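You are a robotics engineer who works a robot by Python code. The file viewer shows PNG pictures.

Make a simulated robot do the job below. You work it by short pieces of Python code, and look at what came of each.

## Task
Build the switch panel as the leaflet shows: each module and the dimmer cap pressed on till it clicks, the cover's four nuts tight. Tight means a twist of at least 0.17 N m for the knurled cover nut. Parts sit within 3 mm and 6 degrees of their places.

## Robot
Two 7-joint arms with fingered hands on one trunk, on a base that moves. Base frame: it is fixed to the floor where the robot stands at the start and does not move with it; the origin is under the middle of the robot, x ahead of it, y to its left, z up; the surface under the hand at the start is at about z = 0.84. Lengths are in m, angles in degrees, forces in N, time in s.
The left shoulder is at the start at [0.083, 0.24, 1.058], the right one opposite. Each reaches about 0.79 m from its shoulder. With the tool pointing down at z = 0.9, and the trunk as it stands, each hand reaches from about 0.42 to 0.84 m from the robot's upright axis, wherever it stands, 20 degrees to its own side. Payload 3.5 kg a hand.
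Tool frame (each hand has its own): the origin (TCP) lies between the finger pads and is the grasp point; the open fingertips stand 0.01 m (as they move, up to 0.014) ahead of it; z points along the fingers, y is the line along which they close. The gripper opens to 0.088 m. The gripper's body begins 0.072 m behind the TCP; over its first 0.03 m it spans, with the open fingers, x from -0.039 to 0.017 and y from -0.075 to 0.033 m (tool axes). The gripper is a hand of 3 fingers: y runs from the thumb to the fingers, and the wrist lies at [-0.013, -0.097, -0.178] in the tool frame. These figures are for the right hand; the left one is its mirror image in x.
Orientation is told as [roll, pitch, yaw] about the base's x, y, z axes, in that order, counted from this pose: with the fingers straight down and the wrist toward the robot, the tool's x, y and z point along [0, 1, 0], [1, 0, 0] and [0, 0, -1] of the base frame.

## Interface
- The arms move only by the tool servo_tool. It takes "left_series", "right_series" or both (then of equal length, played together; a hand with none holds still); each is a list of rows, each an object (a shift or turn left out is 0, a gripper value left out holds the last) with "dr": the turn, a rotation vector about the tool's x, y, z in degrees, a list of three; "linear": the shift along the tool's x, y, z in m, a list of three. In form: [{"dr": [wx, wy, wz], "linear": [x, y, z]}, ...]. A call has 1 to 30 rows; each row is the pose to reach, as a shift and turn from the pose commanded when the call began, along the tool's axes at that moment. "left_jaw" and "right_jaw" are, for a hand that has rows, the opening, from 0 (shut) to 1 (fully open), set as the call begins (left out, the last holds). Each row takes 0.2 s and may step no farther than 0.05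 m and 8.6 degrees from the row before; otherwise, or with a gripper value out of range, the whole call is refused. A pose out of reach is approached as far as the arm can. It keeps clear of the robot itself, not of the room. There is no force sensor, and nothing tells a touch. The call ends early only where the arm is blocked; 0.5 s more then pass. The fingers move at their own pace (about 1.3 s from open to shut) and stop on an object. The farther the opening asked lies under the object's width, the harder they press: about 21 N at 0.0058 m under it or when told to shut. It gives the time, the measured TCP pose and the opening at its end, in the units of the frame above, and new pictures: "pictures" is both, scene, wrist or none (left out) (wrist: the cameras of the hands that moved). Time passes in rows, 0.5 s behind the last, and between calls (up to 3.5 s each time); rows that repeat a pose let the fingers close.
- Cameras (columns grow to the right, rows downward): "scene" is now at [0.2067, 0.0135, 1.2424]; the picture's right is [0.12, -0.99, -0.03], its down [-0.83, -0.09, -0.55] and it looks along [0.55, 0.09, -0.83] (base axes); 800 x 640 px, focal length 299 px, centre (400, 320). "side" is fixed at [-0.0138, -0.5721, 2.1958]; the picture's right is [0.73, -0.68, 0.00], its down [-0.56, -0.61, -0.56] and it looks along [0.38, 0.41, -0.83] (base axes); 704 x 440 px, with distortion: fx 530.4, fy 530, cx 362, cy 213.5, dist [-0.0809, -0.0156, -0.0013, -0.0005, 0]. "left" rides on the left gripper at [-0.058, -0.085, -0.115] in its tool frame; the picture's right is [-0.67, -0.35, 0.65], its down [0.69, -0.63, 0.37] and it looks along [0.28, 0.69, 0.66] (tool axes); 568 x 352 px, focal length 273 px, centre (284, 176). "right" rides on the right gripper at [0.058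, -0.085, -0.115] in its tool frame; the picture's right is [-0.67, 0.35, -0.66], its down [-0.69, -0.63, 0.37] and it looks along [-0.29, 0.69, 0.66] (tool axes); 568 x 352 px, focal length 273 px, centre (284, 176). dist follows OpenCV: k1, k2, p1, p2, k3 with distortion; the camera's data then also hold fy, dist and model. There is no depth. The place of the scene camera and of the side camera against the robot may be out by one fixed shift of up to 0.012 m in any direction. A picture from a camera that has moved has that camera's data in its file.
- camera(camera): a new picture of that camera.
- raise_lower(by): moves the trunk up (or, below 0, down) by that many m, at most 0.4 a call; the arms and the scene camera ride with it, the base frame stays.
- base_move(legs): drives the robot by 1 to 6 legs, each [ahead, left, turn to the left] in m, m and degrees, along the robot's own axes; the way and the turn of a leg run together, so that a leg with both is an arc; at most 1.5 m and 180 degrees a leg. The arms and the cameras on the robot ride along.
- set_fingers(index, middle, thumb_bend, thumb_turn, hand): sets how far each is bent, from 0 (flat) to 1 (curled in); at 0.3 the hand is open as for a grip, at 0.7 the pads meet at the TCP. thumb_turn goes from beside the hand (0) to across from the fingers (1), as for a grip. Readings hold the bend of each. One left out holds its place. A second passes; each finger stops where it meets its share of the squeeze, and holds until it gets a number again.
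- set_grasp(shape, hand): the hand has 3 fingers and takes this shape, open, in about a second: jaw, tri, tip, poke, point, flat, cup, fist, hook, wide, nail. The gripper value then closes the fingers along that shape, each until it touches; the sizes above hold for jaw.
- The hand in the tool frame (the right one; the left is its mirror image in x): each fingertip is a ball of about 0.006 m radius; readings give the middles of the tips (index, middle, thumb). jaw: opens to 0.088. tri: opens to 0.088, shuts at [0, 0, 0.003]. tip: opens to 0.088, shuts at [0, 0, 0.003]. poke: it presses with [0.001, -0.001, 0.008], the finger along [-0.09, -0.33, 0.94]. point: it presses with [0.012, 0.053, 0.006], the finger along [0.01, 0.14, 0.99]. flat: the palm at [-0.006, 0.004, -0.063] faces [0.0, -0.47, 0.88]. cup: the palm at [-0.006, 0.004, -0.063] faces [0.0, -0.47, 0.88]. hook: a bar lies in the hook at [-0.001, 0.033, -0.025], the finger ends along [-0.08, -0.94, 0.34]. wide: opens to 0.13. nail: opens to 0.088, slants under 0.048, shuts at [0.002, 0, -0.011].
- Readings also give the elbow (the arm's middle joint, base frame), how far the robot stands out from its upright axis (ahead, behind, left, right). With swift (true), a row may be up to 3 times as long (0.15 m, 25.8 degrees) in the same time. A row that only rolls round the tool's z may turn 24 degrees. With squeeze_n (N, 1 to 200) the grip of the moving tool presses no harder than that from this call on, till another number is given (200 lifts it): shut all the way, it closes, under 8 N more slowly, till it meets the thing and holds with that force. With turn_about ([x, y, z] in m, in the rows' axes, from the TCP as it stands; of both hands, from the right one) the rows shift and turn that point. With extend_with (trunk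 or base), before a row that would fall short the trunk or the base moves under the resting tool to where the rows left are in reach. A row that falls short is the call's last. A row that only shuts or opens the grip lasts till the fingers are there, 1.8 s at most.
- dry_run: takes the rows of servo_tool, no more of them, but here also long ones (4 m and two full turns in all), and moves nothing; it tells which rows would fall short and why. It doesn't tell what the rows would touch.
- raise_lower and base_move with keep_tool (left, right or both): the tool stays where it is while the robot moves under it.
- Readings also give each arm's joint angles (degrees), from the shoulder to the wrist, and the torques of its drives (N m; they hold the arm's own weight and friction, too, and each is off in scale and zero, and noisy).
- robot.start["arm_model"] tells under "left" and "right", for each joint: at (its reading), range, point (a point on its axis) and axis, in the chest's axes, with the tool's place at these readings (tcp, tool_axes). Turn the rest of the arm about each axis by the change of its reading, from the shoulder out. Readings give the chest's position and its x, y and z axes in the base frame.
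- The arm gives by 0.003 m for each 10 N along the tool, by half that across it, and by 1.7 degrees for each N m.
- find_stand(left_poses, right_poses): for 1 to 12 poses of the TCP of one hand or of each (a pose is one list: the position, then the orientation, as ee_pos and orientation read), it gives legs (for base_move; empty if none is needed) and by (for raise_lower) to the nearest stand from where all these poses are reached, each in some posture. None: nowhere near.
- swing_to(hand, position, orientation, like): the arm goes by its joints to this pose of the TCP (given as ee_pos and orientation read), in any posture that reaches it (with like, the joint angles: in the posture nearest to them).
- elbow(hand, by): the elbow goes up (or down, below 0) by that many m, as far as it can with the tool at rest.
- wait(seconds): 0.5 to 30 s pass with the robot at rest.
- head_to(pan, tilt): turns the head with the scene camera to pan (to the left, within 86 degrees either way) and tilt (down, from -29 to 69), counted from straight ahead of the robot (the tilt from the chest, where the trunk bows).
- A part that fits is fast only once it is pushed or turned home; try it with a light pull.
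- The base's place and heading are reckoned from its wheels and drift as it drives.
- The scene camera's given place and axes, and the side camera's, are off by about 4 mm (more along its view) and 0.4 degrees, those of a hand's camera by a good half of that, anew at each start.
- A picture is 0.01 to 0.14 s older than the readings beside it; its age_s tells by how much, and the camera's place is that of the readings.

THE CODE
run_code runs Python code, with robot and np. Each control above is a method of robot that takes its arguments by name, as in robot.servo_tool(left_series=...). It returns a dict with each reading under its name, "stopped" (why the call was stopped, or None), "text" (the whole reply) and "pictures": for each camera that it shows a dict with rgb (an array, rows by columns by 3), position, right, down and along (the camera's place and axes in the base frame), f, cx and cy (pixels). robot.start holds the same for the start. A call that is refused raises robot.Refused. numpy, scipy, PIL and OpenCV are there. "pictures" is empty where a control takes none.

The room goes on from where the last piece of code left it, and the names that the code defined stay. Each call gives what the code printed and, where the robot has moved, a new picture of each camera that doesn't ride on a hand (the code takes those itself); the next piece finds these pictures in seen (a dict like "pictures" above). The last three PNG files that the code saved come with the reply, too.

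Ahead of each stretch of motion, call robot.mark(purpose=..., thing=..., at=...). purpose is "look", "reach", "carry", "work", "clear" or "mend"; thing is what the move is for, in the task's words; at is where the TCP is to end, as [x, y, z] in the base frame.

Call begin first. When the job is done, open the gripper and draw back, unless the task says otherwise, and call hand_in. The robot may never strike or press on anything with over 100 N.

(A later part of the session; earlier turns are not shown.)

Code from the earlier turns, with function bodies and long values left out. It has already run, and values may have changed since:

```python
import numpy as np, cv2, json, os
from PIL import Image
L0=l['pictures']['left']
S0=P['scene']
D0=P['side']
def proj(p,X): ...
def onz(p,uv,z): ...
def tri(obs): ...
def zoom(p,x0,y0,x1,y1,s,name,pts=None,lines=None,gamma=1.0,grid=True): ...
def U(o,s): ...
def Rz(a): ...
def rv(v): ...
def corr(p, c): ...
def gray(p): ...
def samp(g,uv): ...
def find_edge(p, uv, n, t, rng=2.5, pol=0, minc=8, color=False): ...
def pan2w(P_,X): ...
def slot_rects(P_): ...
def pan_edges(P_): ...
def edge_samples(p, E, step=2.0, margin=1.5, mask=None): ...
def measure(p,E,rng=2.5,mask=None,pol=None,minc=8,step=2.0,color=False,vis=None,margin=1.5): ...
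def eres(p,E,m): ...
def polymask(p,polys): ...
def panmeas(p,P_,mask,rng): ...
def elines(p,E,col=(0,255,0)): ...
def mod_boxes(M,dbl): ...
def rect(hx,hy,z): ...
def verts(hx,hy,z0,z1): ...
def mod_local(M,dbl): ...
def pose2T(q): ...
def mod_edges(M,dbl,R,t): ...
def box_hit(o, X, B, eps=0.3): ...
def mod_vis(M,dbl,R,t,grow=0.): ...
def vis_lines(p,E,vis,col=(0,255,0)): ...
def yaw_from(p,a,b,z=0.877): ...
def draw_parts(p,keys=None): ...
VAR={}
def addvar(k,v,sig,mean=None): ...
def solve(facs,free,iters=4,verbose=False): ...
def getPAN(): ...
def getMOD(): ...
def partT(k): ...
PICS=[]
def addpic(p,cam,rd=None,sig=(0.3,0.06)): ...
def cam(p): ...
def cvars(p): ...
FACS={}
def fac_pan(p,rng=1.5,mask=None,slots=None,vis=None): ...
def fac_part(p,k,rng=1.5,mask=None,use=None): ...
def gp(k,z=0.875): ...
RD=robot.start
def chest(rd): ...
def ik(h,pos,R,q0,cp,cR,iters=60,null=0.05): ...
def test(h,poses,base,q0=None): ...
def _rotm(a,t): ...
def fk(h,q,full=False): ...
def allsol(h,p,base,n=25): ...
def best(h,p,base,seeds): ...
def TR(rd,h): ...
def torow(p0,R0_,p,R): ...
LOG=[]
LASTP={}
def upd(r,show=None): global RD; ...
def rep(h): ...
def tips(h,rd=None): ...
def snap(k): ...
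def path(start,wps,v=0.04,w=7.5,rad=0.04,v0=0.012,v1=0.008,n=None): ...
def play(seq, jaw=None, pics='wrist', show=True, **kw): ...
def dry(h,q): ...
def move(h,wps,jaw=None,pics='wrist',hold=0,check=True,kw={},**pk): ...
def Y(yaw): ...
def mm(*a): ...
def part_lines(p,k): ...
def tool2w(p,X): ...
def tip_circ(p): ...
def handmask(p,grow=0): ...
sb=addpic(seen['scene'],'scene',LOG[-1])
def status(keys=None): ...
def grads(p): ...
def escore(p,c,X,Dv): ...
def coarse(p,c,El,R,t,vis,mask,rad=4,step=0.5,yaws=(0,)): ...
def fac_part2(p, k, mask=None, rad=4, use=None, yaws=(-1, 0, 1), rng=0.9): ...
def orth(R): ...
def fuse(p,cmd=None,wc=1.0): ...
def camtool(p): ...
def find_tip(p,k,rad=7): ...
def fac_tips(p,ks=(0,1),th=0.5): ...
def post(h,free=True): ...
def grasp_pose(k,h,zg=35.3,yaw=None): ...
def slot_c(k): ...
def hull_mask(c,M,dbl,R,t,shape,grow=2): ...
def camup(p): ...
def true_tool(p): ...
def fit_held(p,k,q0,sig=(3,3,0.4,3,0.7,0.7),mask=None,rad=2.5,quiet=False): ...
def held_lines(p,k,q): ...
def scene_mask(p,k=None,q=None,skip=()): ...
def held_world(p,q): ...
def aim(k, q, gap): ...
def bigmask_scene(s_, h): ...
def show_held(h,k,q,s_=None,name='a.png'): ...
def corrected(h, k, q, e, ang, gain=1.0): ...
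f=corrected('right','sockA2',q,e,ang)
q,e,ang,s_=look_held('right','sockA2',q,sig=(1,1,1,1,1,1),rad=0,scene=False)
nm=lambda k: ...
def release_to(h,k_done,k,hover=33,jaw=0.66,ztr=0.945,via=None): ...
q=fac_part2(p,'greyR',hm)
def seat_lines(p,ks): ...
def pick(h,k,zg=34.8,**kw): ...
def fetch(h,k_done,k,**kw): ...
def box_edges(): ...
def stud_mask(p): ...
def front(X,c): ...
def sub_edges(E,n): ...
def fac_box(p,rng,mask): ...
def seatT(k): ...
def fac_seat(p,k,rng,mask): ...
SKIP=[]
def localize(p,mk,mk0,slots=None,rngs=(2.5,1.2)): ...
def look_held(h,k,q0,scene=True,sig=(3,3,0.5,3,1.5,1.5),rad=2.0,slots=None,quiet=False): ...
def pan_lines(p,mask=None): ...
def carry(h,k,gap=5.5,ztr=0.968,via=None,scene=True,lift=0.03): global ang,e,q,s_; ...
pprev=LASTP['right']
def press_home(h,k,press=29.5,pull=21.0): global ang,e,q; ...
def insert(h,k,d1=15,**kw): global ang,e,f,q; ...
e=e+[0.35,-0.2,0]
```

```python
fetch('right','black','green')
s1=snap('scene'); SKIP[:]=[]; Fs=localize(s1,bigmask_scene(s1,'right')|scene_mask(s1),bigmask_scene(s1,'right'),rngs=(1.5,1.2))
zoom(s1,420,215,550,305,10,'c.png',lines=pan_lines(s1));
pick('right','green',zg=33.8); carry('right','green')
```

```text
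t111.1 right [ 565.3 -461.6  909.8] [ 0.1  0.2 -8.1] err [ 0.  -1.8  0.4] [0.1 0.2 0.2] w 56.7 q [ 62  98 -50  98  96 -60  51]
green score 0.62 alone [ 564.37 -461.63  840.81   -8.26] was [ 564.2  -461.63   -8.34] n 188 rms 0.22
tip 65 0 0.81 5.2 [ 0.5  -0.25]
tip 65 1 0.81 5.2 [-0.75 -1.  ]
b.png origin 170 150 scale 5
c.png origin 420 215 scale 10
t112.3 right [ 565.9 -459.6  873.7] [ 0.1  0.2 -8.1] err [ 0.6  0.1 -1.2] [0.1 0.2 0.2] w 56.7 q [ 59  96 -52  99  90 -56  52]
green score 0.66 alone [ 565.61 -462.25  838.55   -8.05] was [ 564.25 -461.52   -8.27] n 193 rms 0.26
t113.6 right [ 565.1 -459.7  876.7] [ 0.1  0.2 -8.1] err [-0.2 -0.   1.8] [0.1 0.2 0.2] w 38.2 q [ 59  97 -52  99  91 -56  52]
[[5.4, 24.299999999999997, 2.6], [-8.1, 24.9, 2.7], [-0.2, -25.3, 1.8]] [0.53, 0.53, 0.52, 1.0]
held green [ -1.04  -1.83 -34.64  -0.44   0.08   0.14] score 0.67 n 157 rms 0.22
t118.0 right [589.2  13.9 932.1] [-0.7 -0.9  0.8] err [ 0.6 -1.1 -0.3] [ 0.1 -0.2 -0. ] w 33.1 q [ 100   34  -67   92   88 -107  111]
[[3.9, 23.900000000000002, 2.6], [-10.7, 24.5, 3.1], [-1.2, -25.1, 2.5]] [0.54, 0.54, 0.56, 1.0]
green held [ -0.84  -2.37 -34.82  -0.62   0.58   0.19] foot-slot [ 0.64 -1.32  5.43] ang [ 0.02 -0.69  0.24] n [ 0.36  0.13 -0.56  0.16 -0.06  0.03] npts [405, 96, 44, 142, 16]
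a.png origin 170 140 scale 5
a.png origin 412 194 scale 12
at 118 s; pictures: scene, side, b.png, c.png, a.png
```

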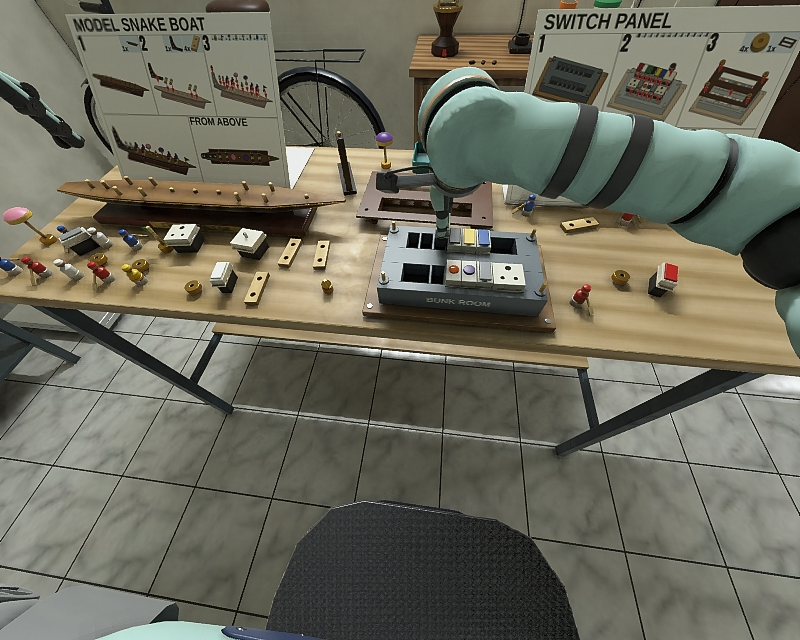

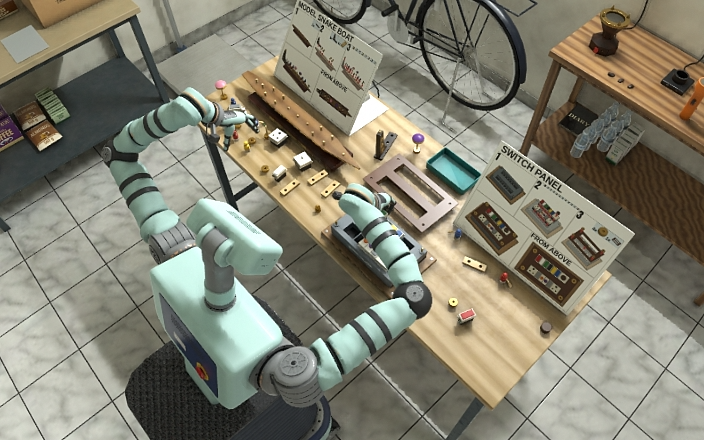

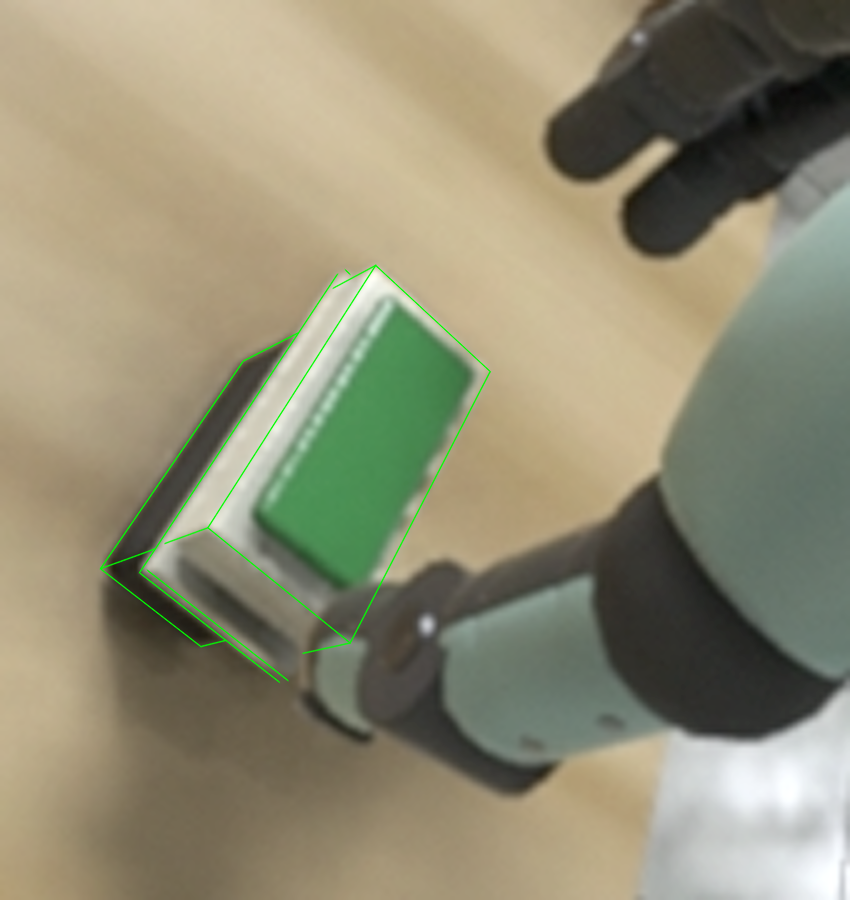

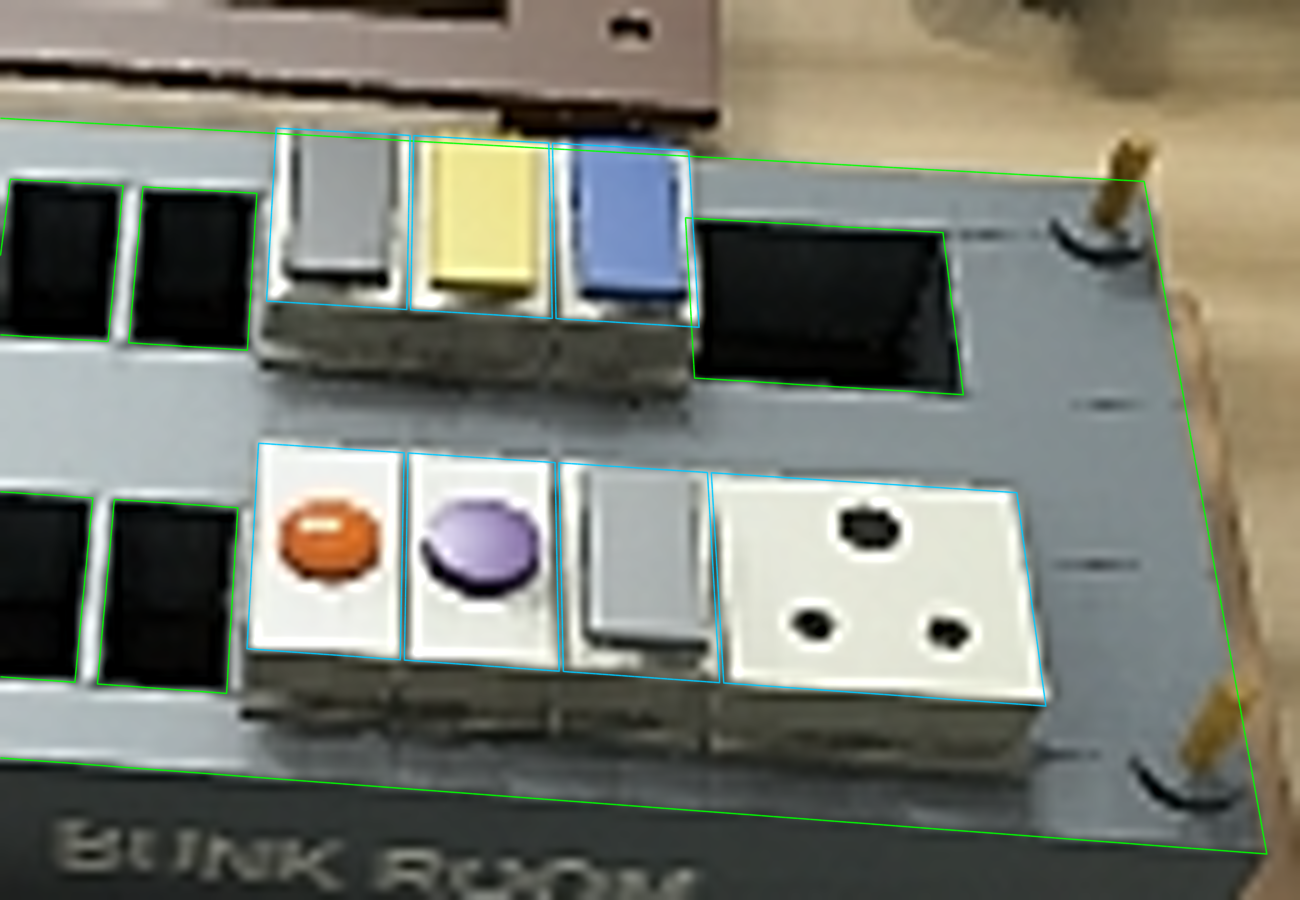

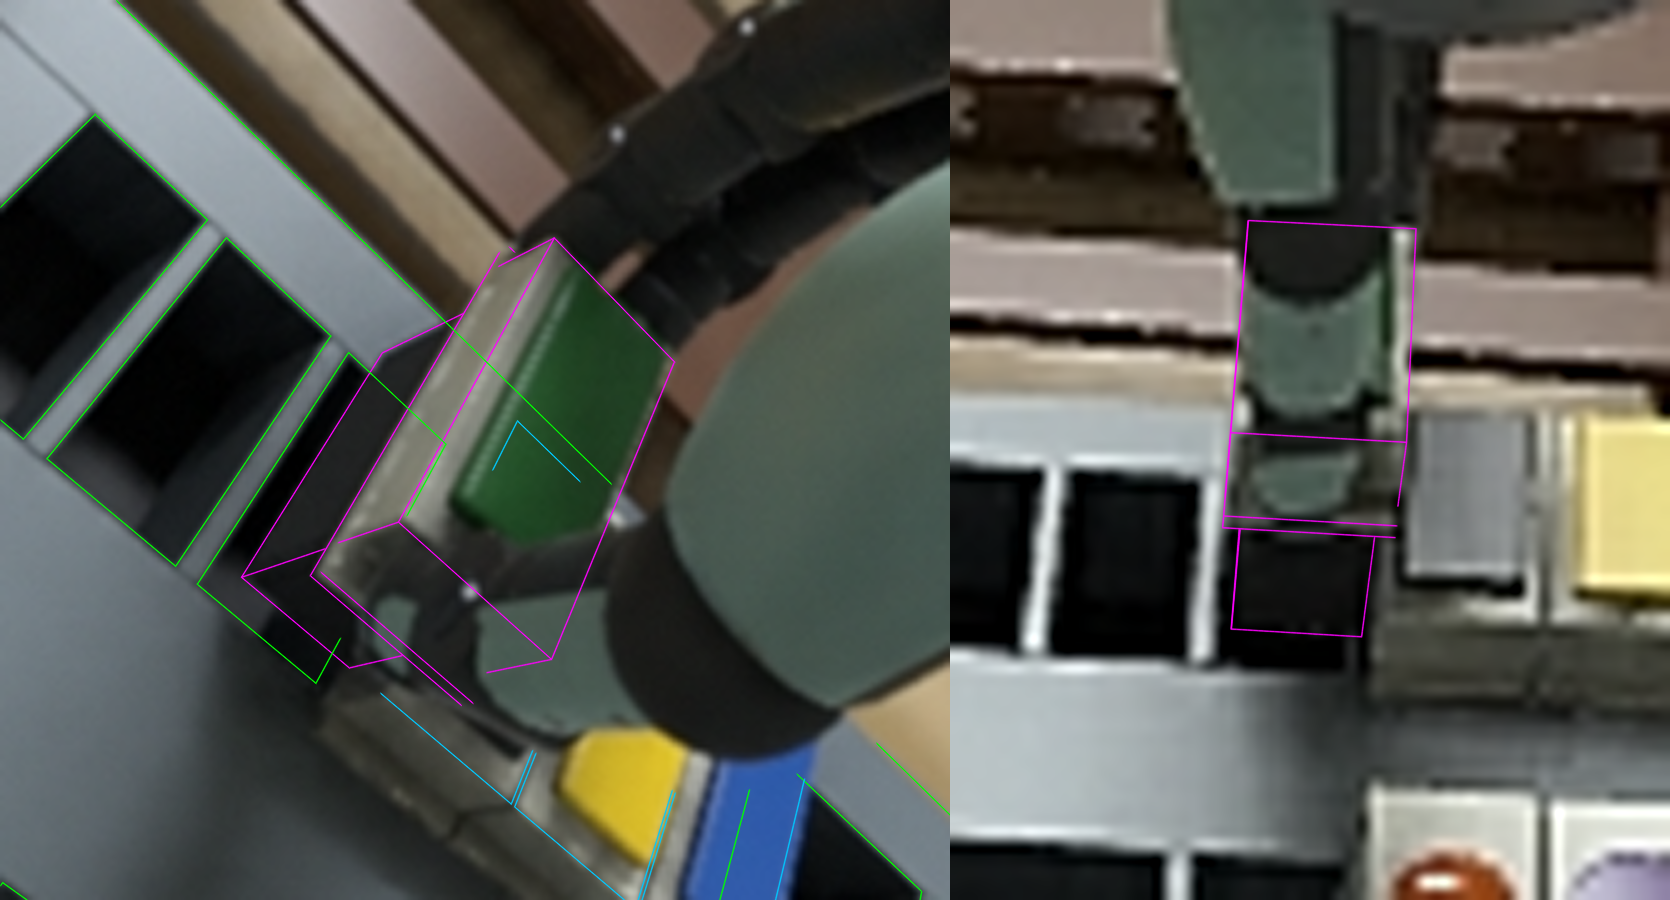

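```python
e=e+[0.35,-0.1,0]; insert('right','green')
```

```text
t119.5 right [588.1  16.6 914.2] [-0.7 -0.3  0.9] err [0.2 0.2 2.3] [ 0.1 -0.1  0.3] w 33.1 q [  99   33  -68   92   86 -106  111]
torque change [-1.9 -1.2 -1.  -0.4  0.3 -0.1  0. ]
green held [ -0.77  -2.54 -34.75  -0.43   0.32   0.32] foot-slot [ -0.66  -0.06 -12.85] ang [-0.3  -0.08  0.46] n [ 0.71  0.64 -0.36  0.12 -0.02  0.03] npts [368, 105, 51, 89]
t121.4 right [587.9  16.3 904.5] [-0.9 -0.2  0.5] err [-0.  -0.1 -1.4] [-0.1 -0.  -0.1] w 32.7 q [  98   33  -68   92   85 -105  112]
[[5.9, 23.9, 2.6], [-8.8, 25.4, 4.1], [-0.4, -24.8, 2.4]] torque change [ 5.1  0.6  3.  -0.  -1.   0.   0.2]
green held [ -0.56  -2.52 -34.58  -0.68   0.07   0.32] foot-slot [ -0.41  -0.56 -21.93] ang [-0.65  0.02 -0.12] n [ 0.43  0.57 -0.61  0.2  -0.1   0.02] npts [376, 105, 46, 72]
a.png origin 170 140 scale 5
at 121 s; pictures: scene, side, a.png
```

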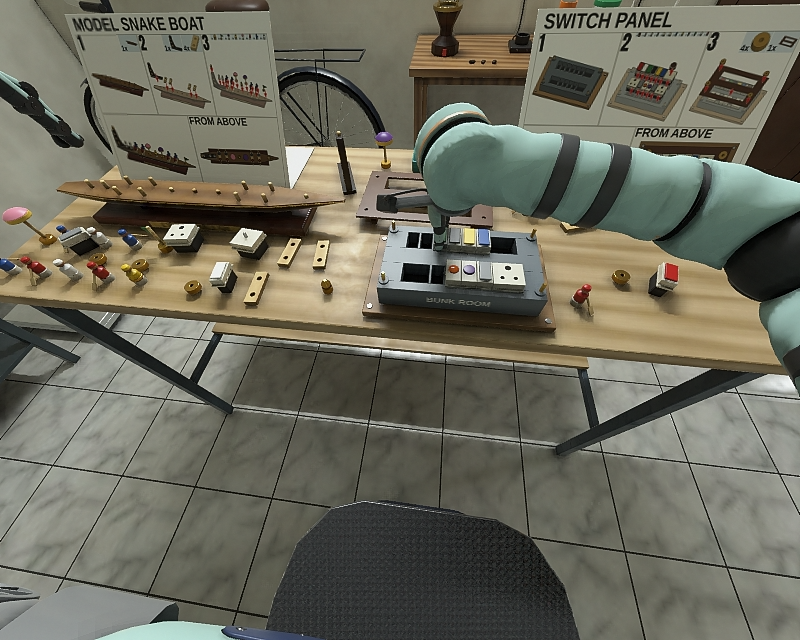

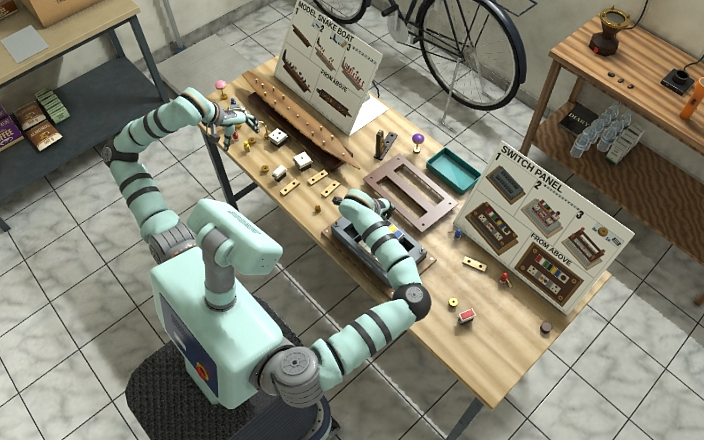

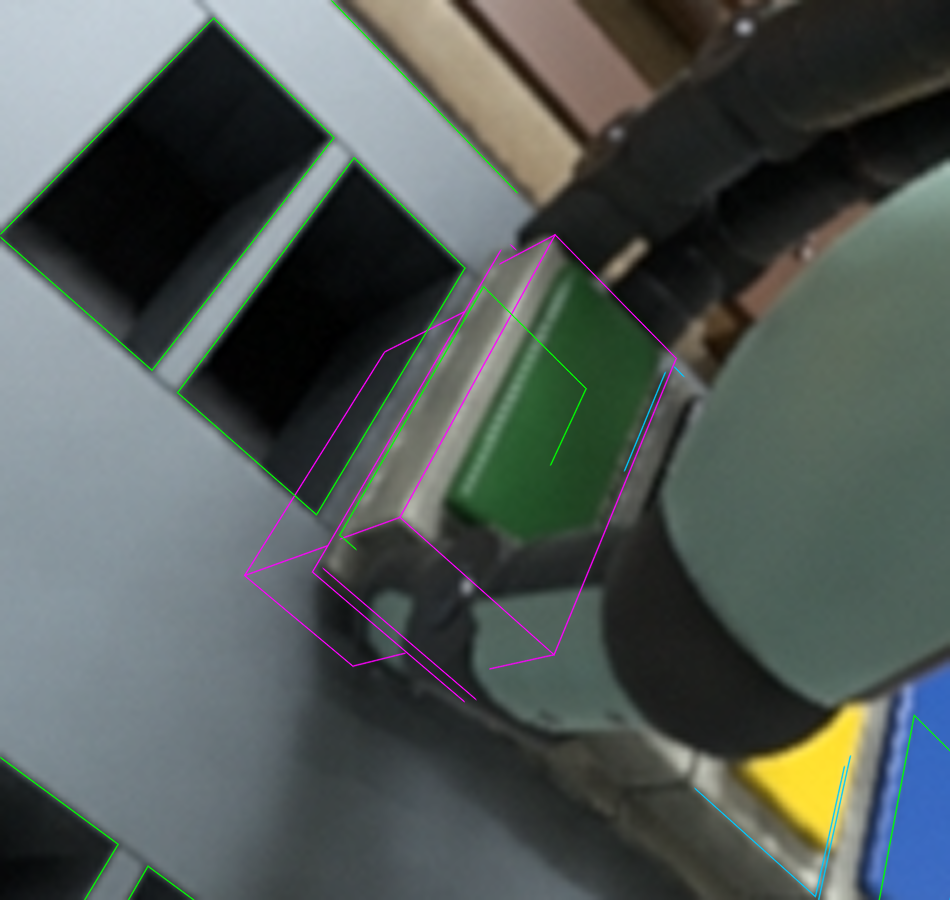

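```python
def tool_z(p): return true_tool(p)[1][2]
pA=LASTP['right']; print('pull z',tool_z(pA))
robot.mark(purpose='work',thing='green module',at=list(f(23.5)[0]))
t0=np.array(LOG[-2]['right_joint torques'])
play({'right':[f(d) for d in (26,30,32.5)]})
p=post('right',False); print(tips('right').round(1).tolist(),(np.array(RD['right_joint torques'])-t0).round(1))
q2,e2,a2,_=look_held('right','green',q,scene=False,sig=(0.6,0.6,0.6,0.6,0.5,0.5),rad=0); print('press z',tool_z(p)); pB=p
a=zoom(pA,200,150,340,320,6,'a.png',gamma=0.55); b=zoom(pB,200,150,340,320,6,'a.png',gamma=0.55); Image.fromarray(np.hstack([a,b])).save('a.png')
```

```text
pull z 904.8625382860844
t122.2 right [588.   16.3 902.8] [-0.8 -1.   0.4] err [ 0.1 -0.1  8.4] [ 0.  -0.8 -0.2] w 33.6 q [  98   33  -69   92   84 -105  112]
[[5.9, 23.9, 2.6], [-8.5, 24.5, 3.6], [-0.4, -24.8, 2.4]] [-7.3 -2.  -4.9  0.3  1.7  0.6 -0. ]
green held [ -0.4   -2.77 -34.35  -0.83  -0.2    0.33] foot-slot [  0.03  -0.96 -22.89] ang [-0.91 -0.72 -0.3 ] n [ 0.75  0.53 -0.48  0.21 -0.06 -0.05] npts [378, 105, 48, 74]
press z 903.669615675488
a.png origin 200 150 scale 6
a.png origin 200 150 scale 6
at 122 s; pictures: scene, side, a.png
```

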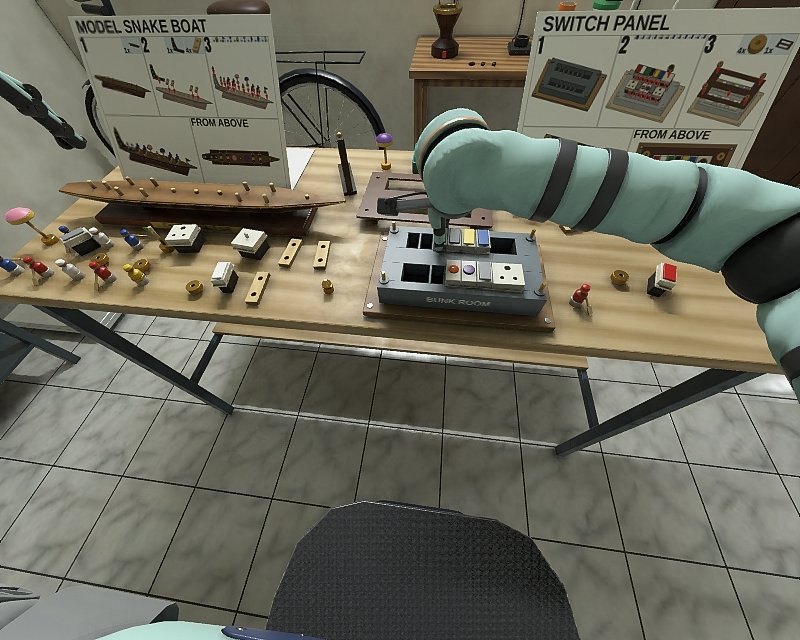

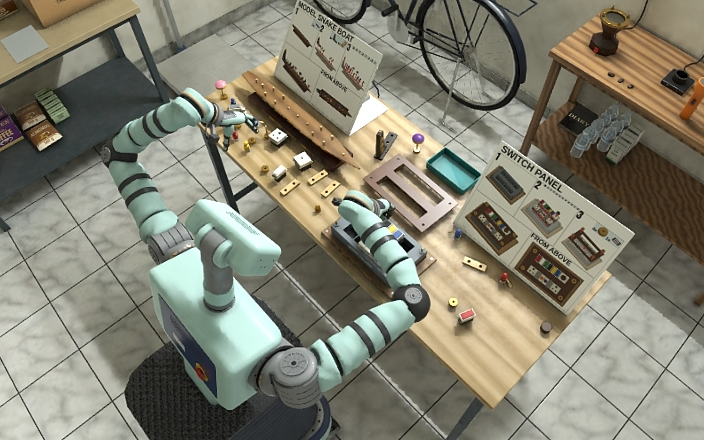

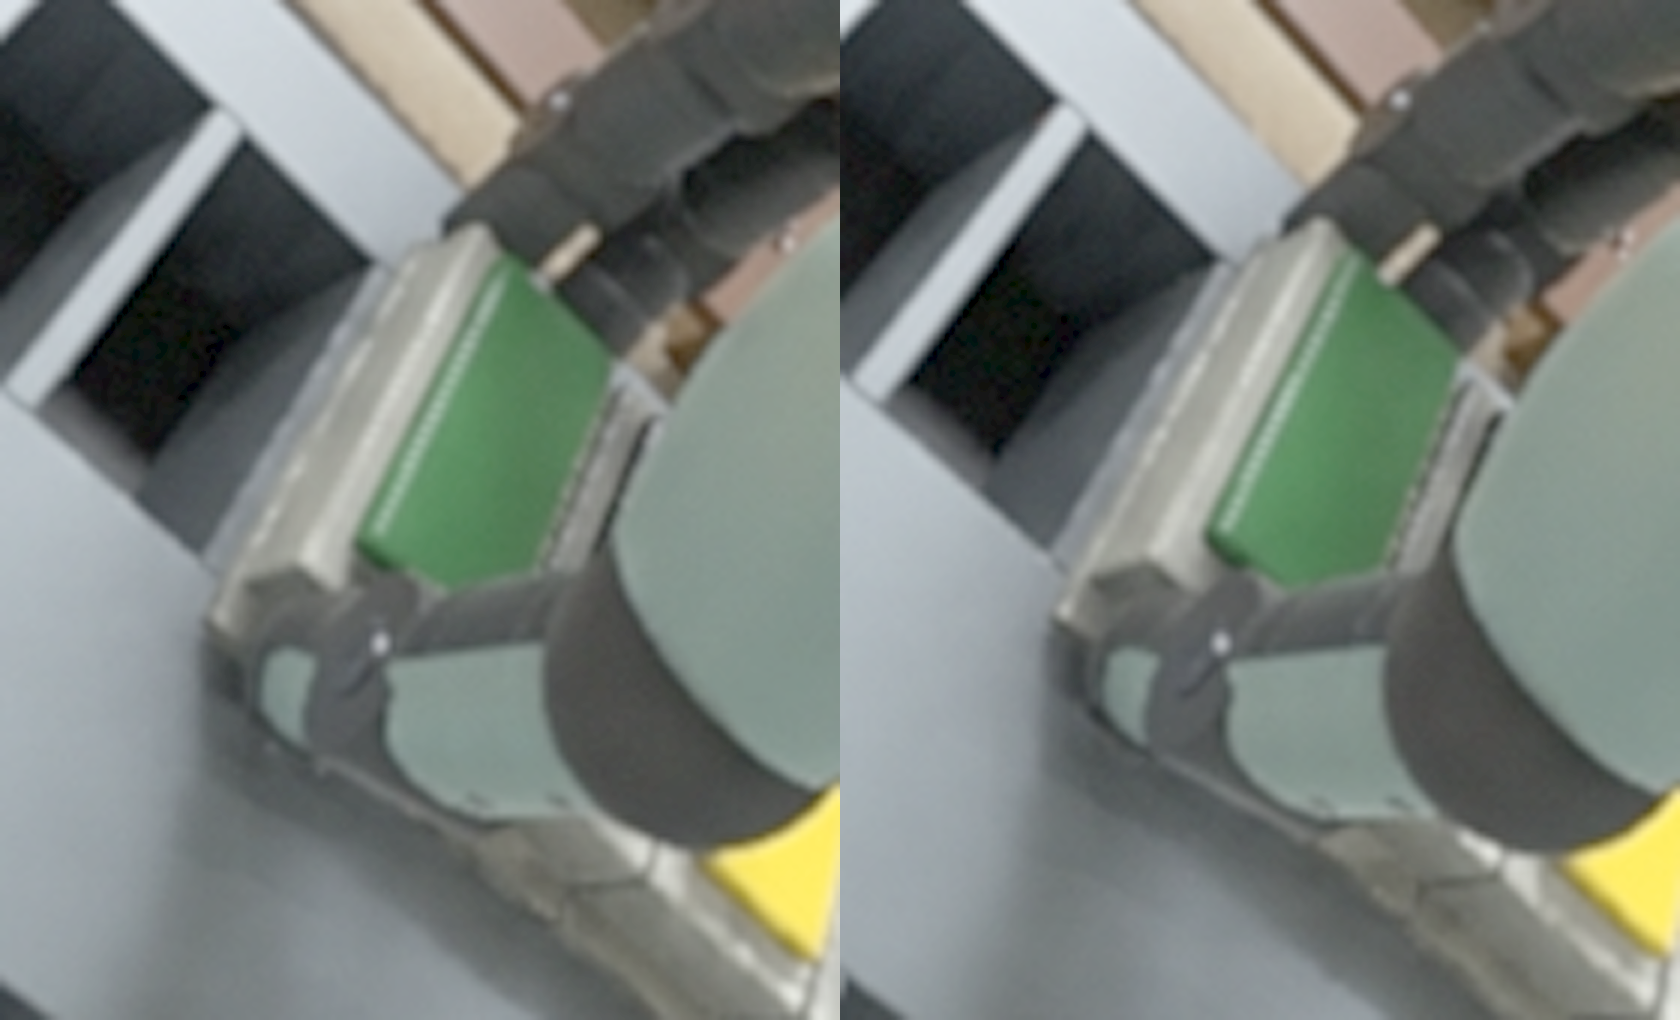

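```python
play({'right':[f(23.0)]},pics=None)
fetch('right','green','red'); pick('right','red',zg=33.8); carry('right','red')
```

```text
t122.8 right [587.8  16.1 904. ] [-0.9 -0.4  0.5] err [-0.1 -0.3  0.1] [-0.1 -0.2 -0.1] w 32.7 q [  98   33  -69   92   85 -105  112]
t128.1 right [ 568.2 -345.7  909.6] [  0.    0.2 -20.9] err [0.6 1.7 0.2] [0.1 0.2 0.2] w 58.5 q [ 76  87 -58 112  86 -87  96]
red score 0.63 alone [ 565.61 -349.23  840.86  -21.01] was [ 566.15 -348.97  -21.08] n 194 rms 0.20
tip 74 0 0.83 5.2 [1.   0.75]
tip 74 1 0.84 5.2 [0.5  0.75]
b.png origin 170 150 scale 5
t129.2 right [ 567.3 -347.5  875.6] [  0.    0.2 -20.9] err [0.3 0.  0.7] [0.1 0.2 0.1] w 58.5 q [ 72  85 -59 112  80 -83  97]
red score 0.64 alone [ 566.43 -349.5   839.39  -20.83] was [ 565.53 -349.11  -21.  ] n 192 rms 0.25
t130.7 right [ 567.4 -347.1  875.9] [  0.    0.1 -20.9] err [0.4 0.4 1. ] [0.  0.1 0.1] w 38.6 q [ 72  86 -59 112  80 -83  97]
[[4.7, 22.5, 3.4], [-8.9, 23.0, 3.0], [-0.7, -27.900000000000002, 2.7]] [0.55, 0.54, 0.52, 1.0]
held red [ -2.42  -1.45 -34.89   0.14   0.07   0.02] score 0.67 n 160 rms 0.21
t135.1 right [589.6  59.6 933.7] [-0.5 -0.6  0.1] err [-0.4 -0.9  1.1] [ 0.3  0.  -0.1] w 32.2 q [ 104   26  -69   84   88 -107  113]
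[[6.1000000000000005, 22.2, 2.3], [-8.3, 22.8, 3.3], [0.8, -27.7, 2.4]] [0.55, 0.54, 0.55, 1.0]
red held [ -2.27  -0.55 -35.05  -0.81   0.17   0.41] foot-slot [-0.49 -0.81  6.  ] ang [-0.48 -0.18 -0.78] n [ 0.49  0.51 -0.43 -0.04  0.03 -0.03] npts [91, 98, 45, 152, 34]
a.png origin 170 140 scale 5
a.png origin 383 193 scale 12
at 135 s; pictures: scene, side, b.png, a.png
```

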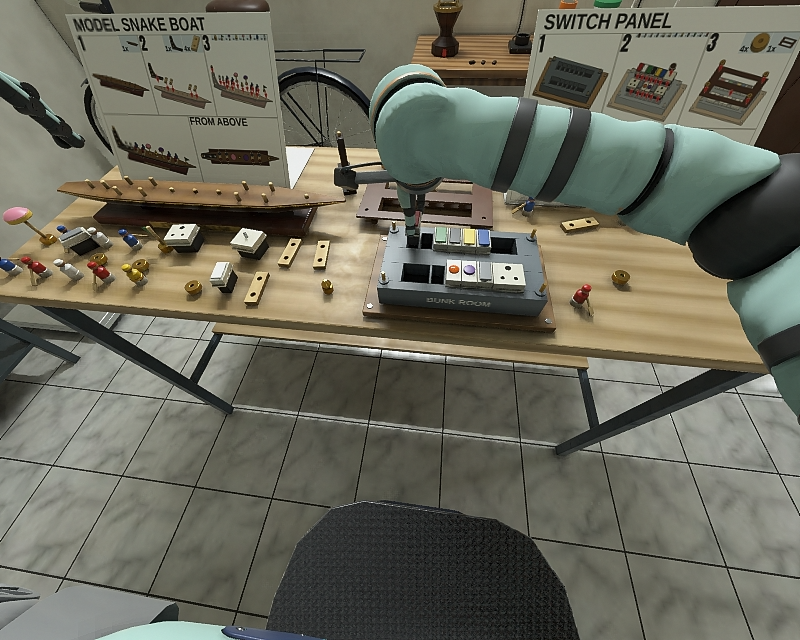

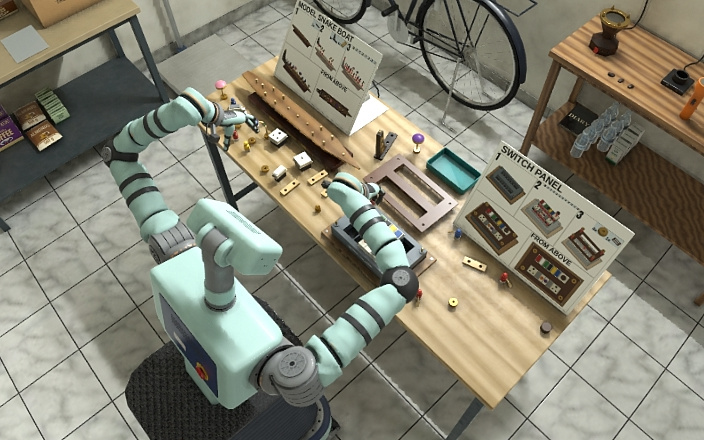

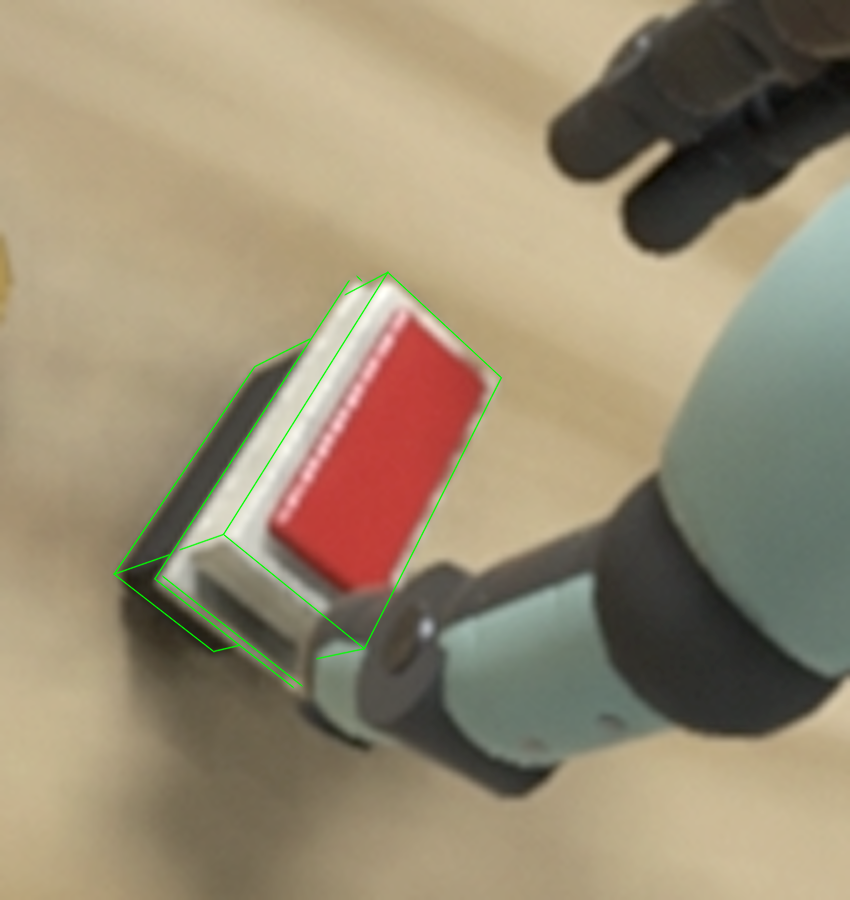

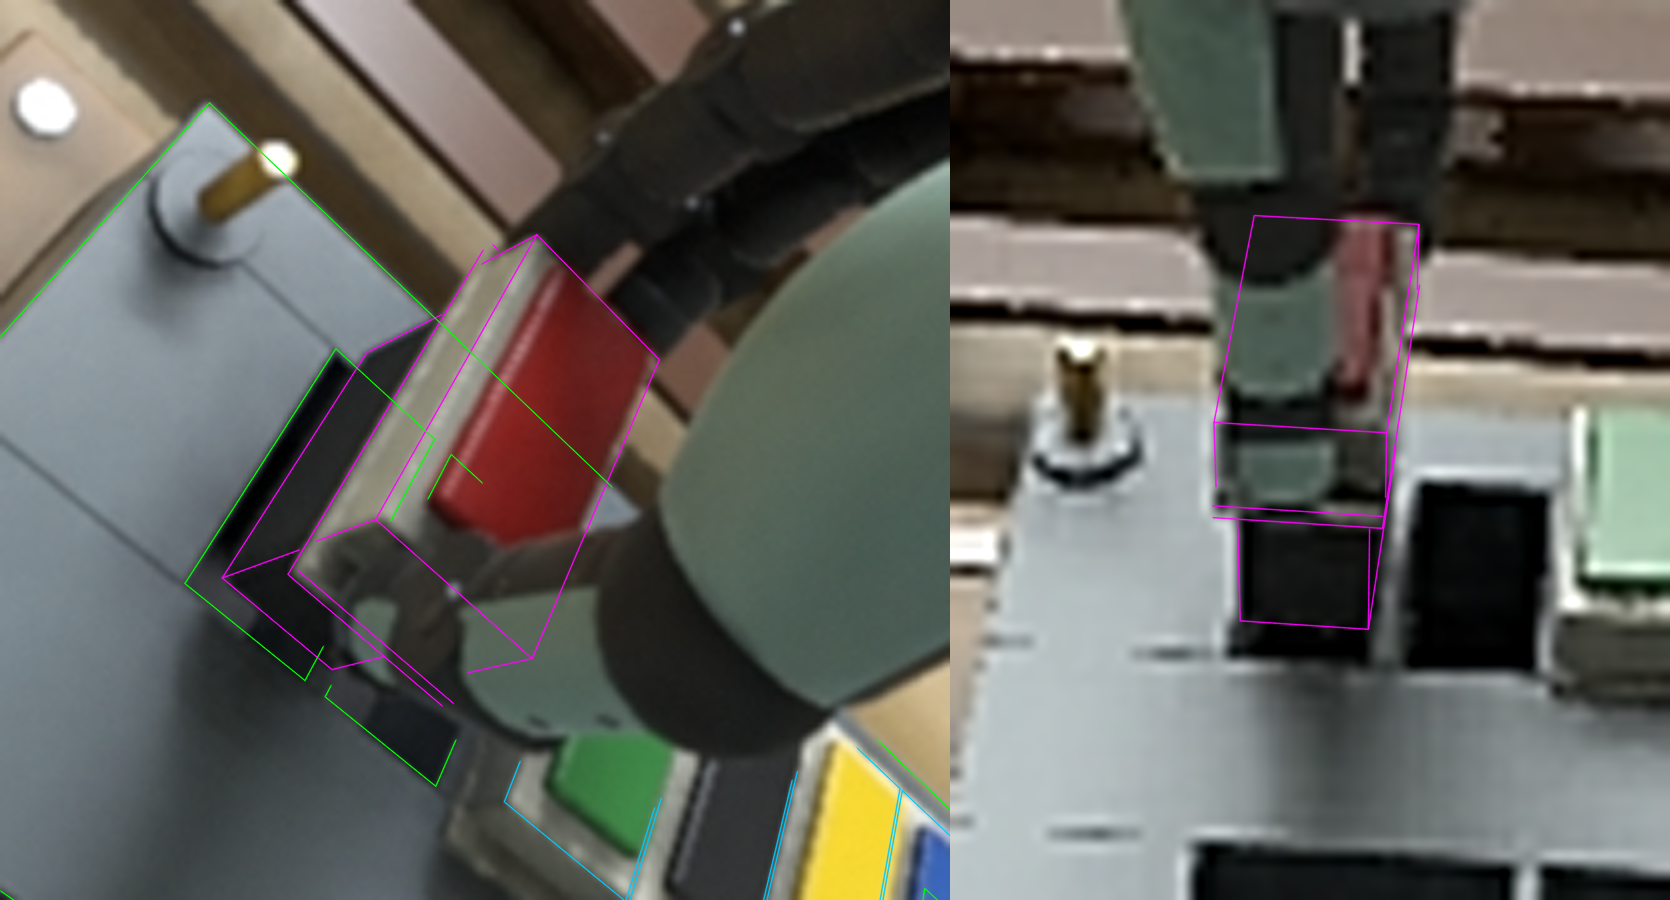

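```python
e=e+[0.2,-0.1,0]; insert('right','red',press=31)
```

```text
t136.6 right [590.2  60.8 913.5] [-0.7 -0.4  1. ] err [-0.1 -0.4  1.9] [-0.3  0.1 -0. ] w 32.2 q [ 102   26  -70   84   85 -104  111]
torque change [-1.8 -0.6 -0.9 -0.1  0.3  0.2  0. ]
red held [ -2.15  -0.74 -34.95  -0.6   -0.19   0.44] foot-slot [  0.12   0.11 -14.09] ang [-0.97 -0.07  0.31] n [ 0.1   0.37 -0.56 -0.03 -0.02 -0.06] npts [55, 96, 54, 94]
t138.2 right [591.1  61.  904.3] [-0.6 -0.4  1. ] err [ 0.8 -0.2 -1.3] [-0.2  0.1 -0. ] w 32.0 q [ 101   26  -70   85   84 -104  112]
[[6.9, 21.6, 3.1], [-8.3, 22.8, 3.3], [0.8, -27.7, 2.4]] torque change [ 3.3  2.   2.3  0.3 -0.9 -0.2  0.1]
red held [ -2.36  -0.83 -34.86  -0.71  -0.28   0.27] foot-slot [ -0.05  -0.22 -22.7 ] ang [-0.91 -0.14  0.26] n [-0.11  0.37 -0.84 -0.05 -0.   -0.04] npts [56, 95, 49, 58]
a.png origin 170 140 scale 5
at 138 s; pictures: scene, side, a.png
```

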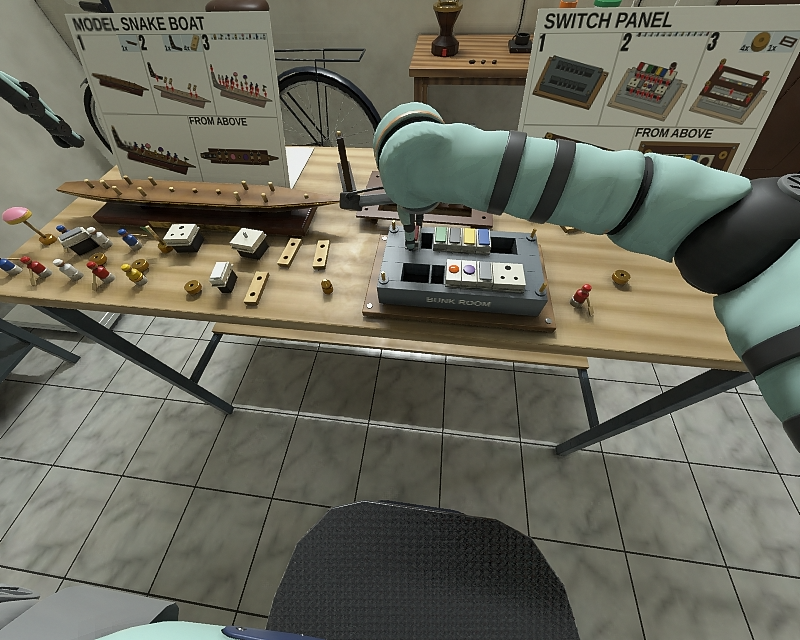

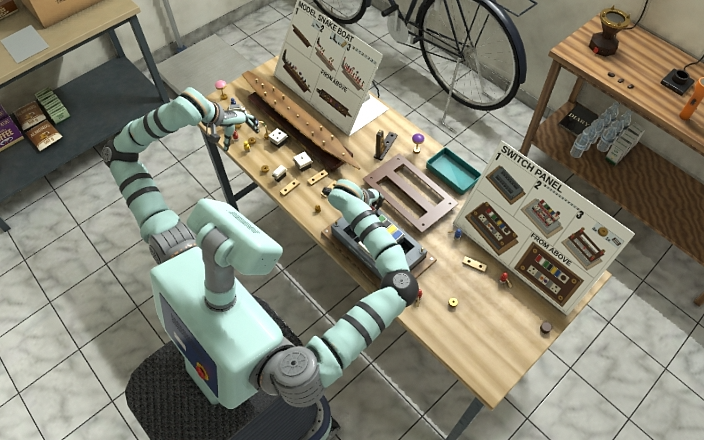

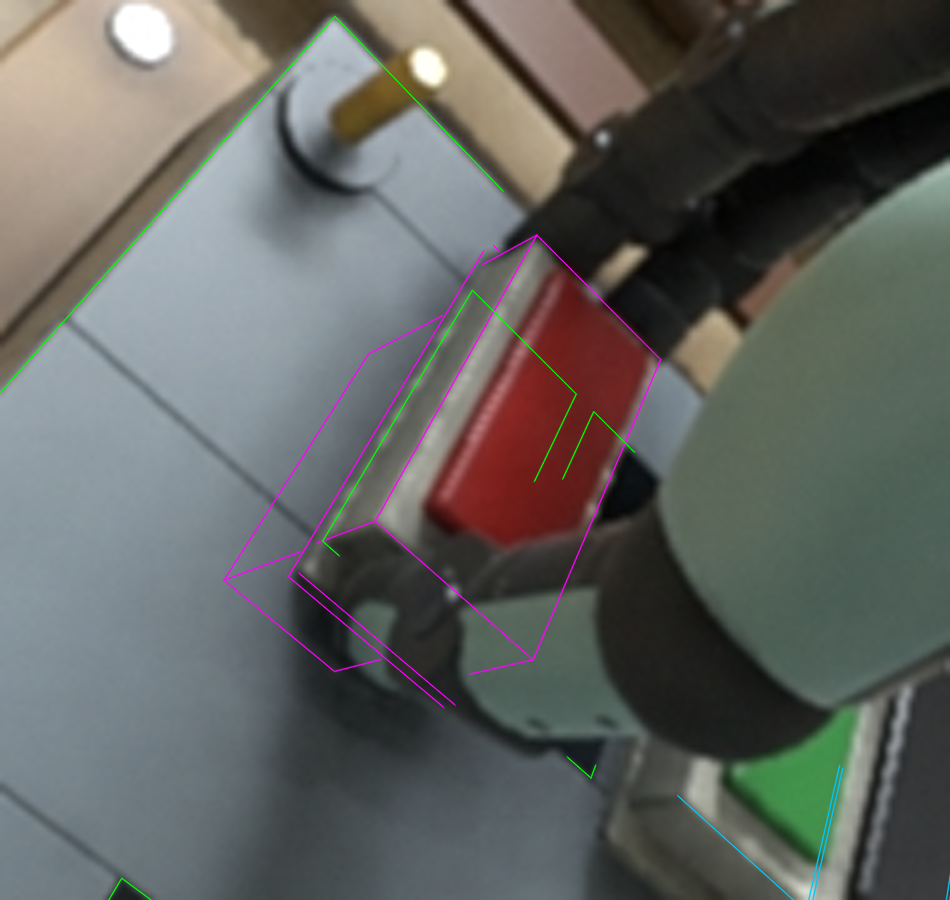

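```python
def cyl_local(r,z0,z1,camxy,parts=('top','bot','sil'),n=28):
    # camxy: camera place in the part's frame (mm)
    th=np.linspace(0,2*np.pi,n+1); E=[]; tag=[]; a0=np.arctan2(camxy[1],camxy[0]); D=np.hypot(*camxy[:2]); da=np.arccos(min(1,r/max(D,r)))
    return th,a0,da
def cyl_pts(spec,r,z0,z1):
    a,lv=spec[:,0],spec[:,1]
    return np.stack([r*np.cos(a),r*np.sin(a),z0+(z1-z0)*lv],1)
def cyl_spec(c,R,t,r,z0,z1,parts,step=1.3):
    o=(c['position']*1000-t)@R; a0=np.arctan2(o[1],o[0]); D=np.hypot(*o[:2]); da=np.arccos(min(1,r/max(D,r))); sc=c['f']/np.linalg.norm(o-[0,0,z1])
    n=max(12,int(2*np.pi*r*sc/step)); S=[]
    if 'top' in parts: S+=[(a,1,0) for a in np.linspace(0,2*np.pi,n,endpoint=False)]
    if 'far' in parts: S+=[(a0+a,1,0) for a in np.linspace(da,2*np.pi-da,n//2)]
    if 'bot' in parts and da>0.3: S+=[(a0+a,0,0) for a in np.linspace(-da*0.92,da*0.92,n//2)]
    if 'sil' in parts and da>0.3:
        m=max(2,int((z1-z0)*sc*D/np.linalg.norm(o-[0,0,z1])/step))
        S+=[(a0+s*da,l,1) for s in(-1,1) for l in (np.arange(m)+0.5)/m]
    S=np.array(S); T=np.where(S[:,2:]>0,[[0,0,1.]],np.stack([-np.sin(S[:,0]),np.cos(S[:,0]),0*S[:,0]],1)); return S,T
def cyl_meas(c,R,t,r,z0,z1,parts,rng=1.2,mask=None,minc=5,pol=0,color=True):
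    S,T=cyl_spec(c,R,t,r,z0,z1,parts); X=(cyl_pts(S,r,z0,z1)@R.T+t)/1000; uv=proj(c,X); tt=proj(c,X+T@R.T*1e-4)-uv; tt/=np.linalg.norm(tt,axis=1)[:,None]; n=np.stack([tt[:,1],-tt[:,0]],1)
    cen=proj(c,((np.stack([0*S[:,0],0*S[:,0],z0+(z1-z0)*S[:,1]],1))@R.T+t)/1000); n*=np.sign(((uv-cen)*n).sum(1))[:,None]
    off,st,ok=find_edge(c,uv,n,tt,rng,pol*np.ones(len(uv)),minc,color and not pol)
    if mask is not None: ok&=samp(mask.astype(float),uv)<0.01
    return dict(S=S[ok],uv=(uv+off[:,None]*n)[ok],n=n[ok])
def cyl_res(c,R,t,r,z0,z1,m):
    if len(m['S'])==0: return np.zeros(0)
    return ((proj(c,(cyl_pts(m['S'],r,z0,z1)@R.T+t)/1000)-m['uv'])*m['n']).sum(1)
def cyl_lines(c,R,t,r,z0,z1,col=(0,255,0)):
    o=(c['position']*1000-t)@R; a0=np.arctan2(o[1],o[0]); da=np.arccos(min(1,r/max(np.hypot(*o[:2]),r))); L=[]
    for S in ([(a,1) for a in np.linspace(0,2*np.pi,50)],[(a0-da,1)]+[(a0+a,0) for a in np.linspace(-da,da,25)]+[(a0+da,1)]):
        L.append((proj(c,(cyl_pts(np.array(S),r,z0,z1)@R.T+t)/1000),col))
    return L
I3=np.eye(3)
addvar('capd',[12,14],[2,3]); addvar('nutd',[12,12],[2,3])
KD={'cap':'capd'}
def cylp(k): return I3,np.r_[VAR[k],VAR['zt']],VAR[KD[k]][0],0,VAR[KD[k]][1]
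def fac_cyl(p,k,rng=1.2,mask=None,parts=('top','bot','sil')):
    m=cyl_meas(cam(p),*cylp(k),parts,rng,mask)
    F=dict(vars=cvars(p)+[k,KD[k],'zt'],f=lambda: cyl_res(cam(p),*cylp(k),m),sig=0.8,m=m,p=p); FACS[(p['_id'],k)]=F; return F
s0=U((540,180),6); d=U((400,230),6)
X,_=tri([(cam(S0),s0(1147,310)),(cam(D0),d(877,580))]); print(X); addvar('cap',X[:2]*1000,10)
X,_=tri([(cam(S0),s0(488,572)),(cam(D0),d(320,431))]); print(X); addvar('nutR',X[:2]*1000,10)
s0=U((0,170),5); d=U((190,50),6); l_=U((260,130),8); l2=U((190,260),12)
X,_=tri([(cam(S0),s0(962,578)),(cam(D0),d(451,709)),(cam(L0),l_(743,986))]); print(X); addvar('nut1',X[:2]*1000,10)
X,_=tri([(cam(S0),s0(697,469)),(cam(D0),d(372,541))]); print(X); addvar('nut2',X[:2]*1000,10)
X,_=tri([(cam(S0),s0(486,439)),(cam(L0),l2(721,543))]); print(X); addvar('nut3',X[:2]*1000,10)
for k in ('nutR','nut1','nut2','nut3'): KD[k]='nutd'
py=PICS[51]; py2=PICS[52]; pn=[p_ for p_ in PICS if p_['_cam']=='right' and abs(p_['_rd']['t']-14.8)<0.1][0]
for r_ in (2.0,1.2,1.0):
    Fs=[fac_cyl(py,'cap',r_*1.5,handmask(py)),fac_cyl(S0,'cap',r_*0.7),fac_cyl(sb,'cap',r_*0.7),fac_cyl(D0,'cap',r_*0.7,parts=('top',))]
    Fs+=[fac_cyl(S0,'nutR',r_*0.7),fac_cyl(pn,'nutR',r_,handmask(pn)),fac_cyl(L0,'nut1',r_),fac_cyl(S0,'nut1',r_*0.7),fac_cyl(L0,'nut3',r_),fac_cyl(S0,'nut2',r_*0.5,parts=('far',)),fac_cyl(D0,'nut2',r_*0.5,parts=('top',))]
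    sd=solve(Fs,['cap','capd','nutd','nutR','nut1','nut2','nut3'])
status(['cap','capd','nutd','nutR','nut1','nut2','nut3'])
def cl(p,k): return cyl_lines(cam(p),*cylp(k))
a=zoom(py,250,272,320,342,10,'a.png',lines=cl(py,'cap'),gamma=0.7); b=zoom(pn,335,282,405,352,10,'a.png',lines=cl(pn,'nutR'),gamma=0.7); Image.fromarray(np.hstack([a,b])).save('a.png')
g=grasp_pose('dimmer','left'); sc_=slot_c('dimmer')/1000
print(dry('left',[(g[0]+[0,0,0.033],g[1]),g,(g[0]+[0,0,0.1],g[1]),(sc_+[0,0,0.08],Y(0)),(sc_+[0,0,0.01],Y(0))]))
```

```text
[ 0.7051 -0.5154  0.8562]
[ 0.5773 -0.2932  0.8543]
[0.4824 0.4328 0.8547]
[0.5214 0.5584 0.8562]
[0.5296 0.6531 0.8548]
cap [ 704.47 -516.24] [0.21 0.21]
capd [12.86 16.  ] [0.16 0.28]
nutd [11.96 13.13] [0.12 0.36]
nutR [ 577.17 -293.84] [0.33 0.44]
nut1 [482.39 433.24] [0.31 0.33]
nut2 [522.08 560.86] [0.79 0.82]
nut3 [528.86 653.27] [0.49 0.62]
a.png origin 250 272 scale 10
a.png origin 335 282 scale 10
left hand would fall short: row 4, 5 (row 4: the arm would meet the other arm; short by 0.248 m and 4.0 degrees; the last pose is in reach with the trunk moved by 0.05 m; with extend_with the robot looks for a place from which the rows are in reach)
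left fingertips at the last pose, as now bent (base frame): [[0.636, -0.097, 0.902], [0.637, -0.083, 0.901], [0.537, -0.092, 0.903]]
at 138 s; pictures: scene, side, a.png
```

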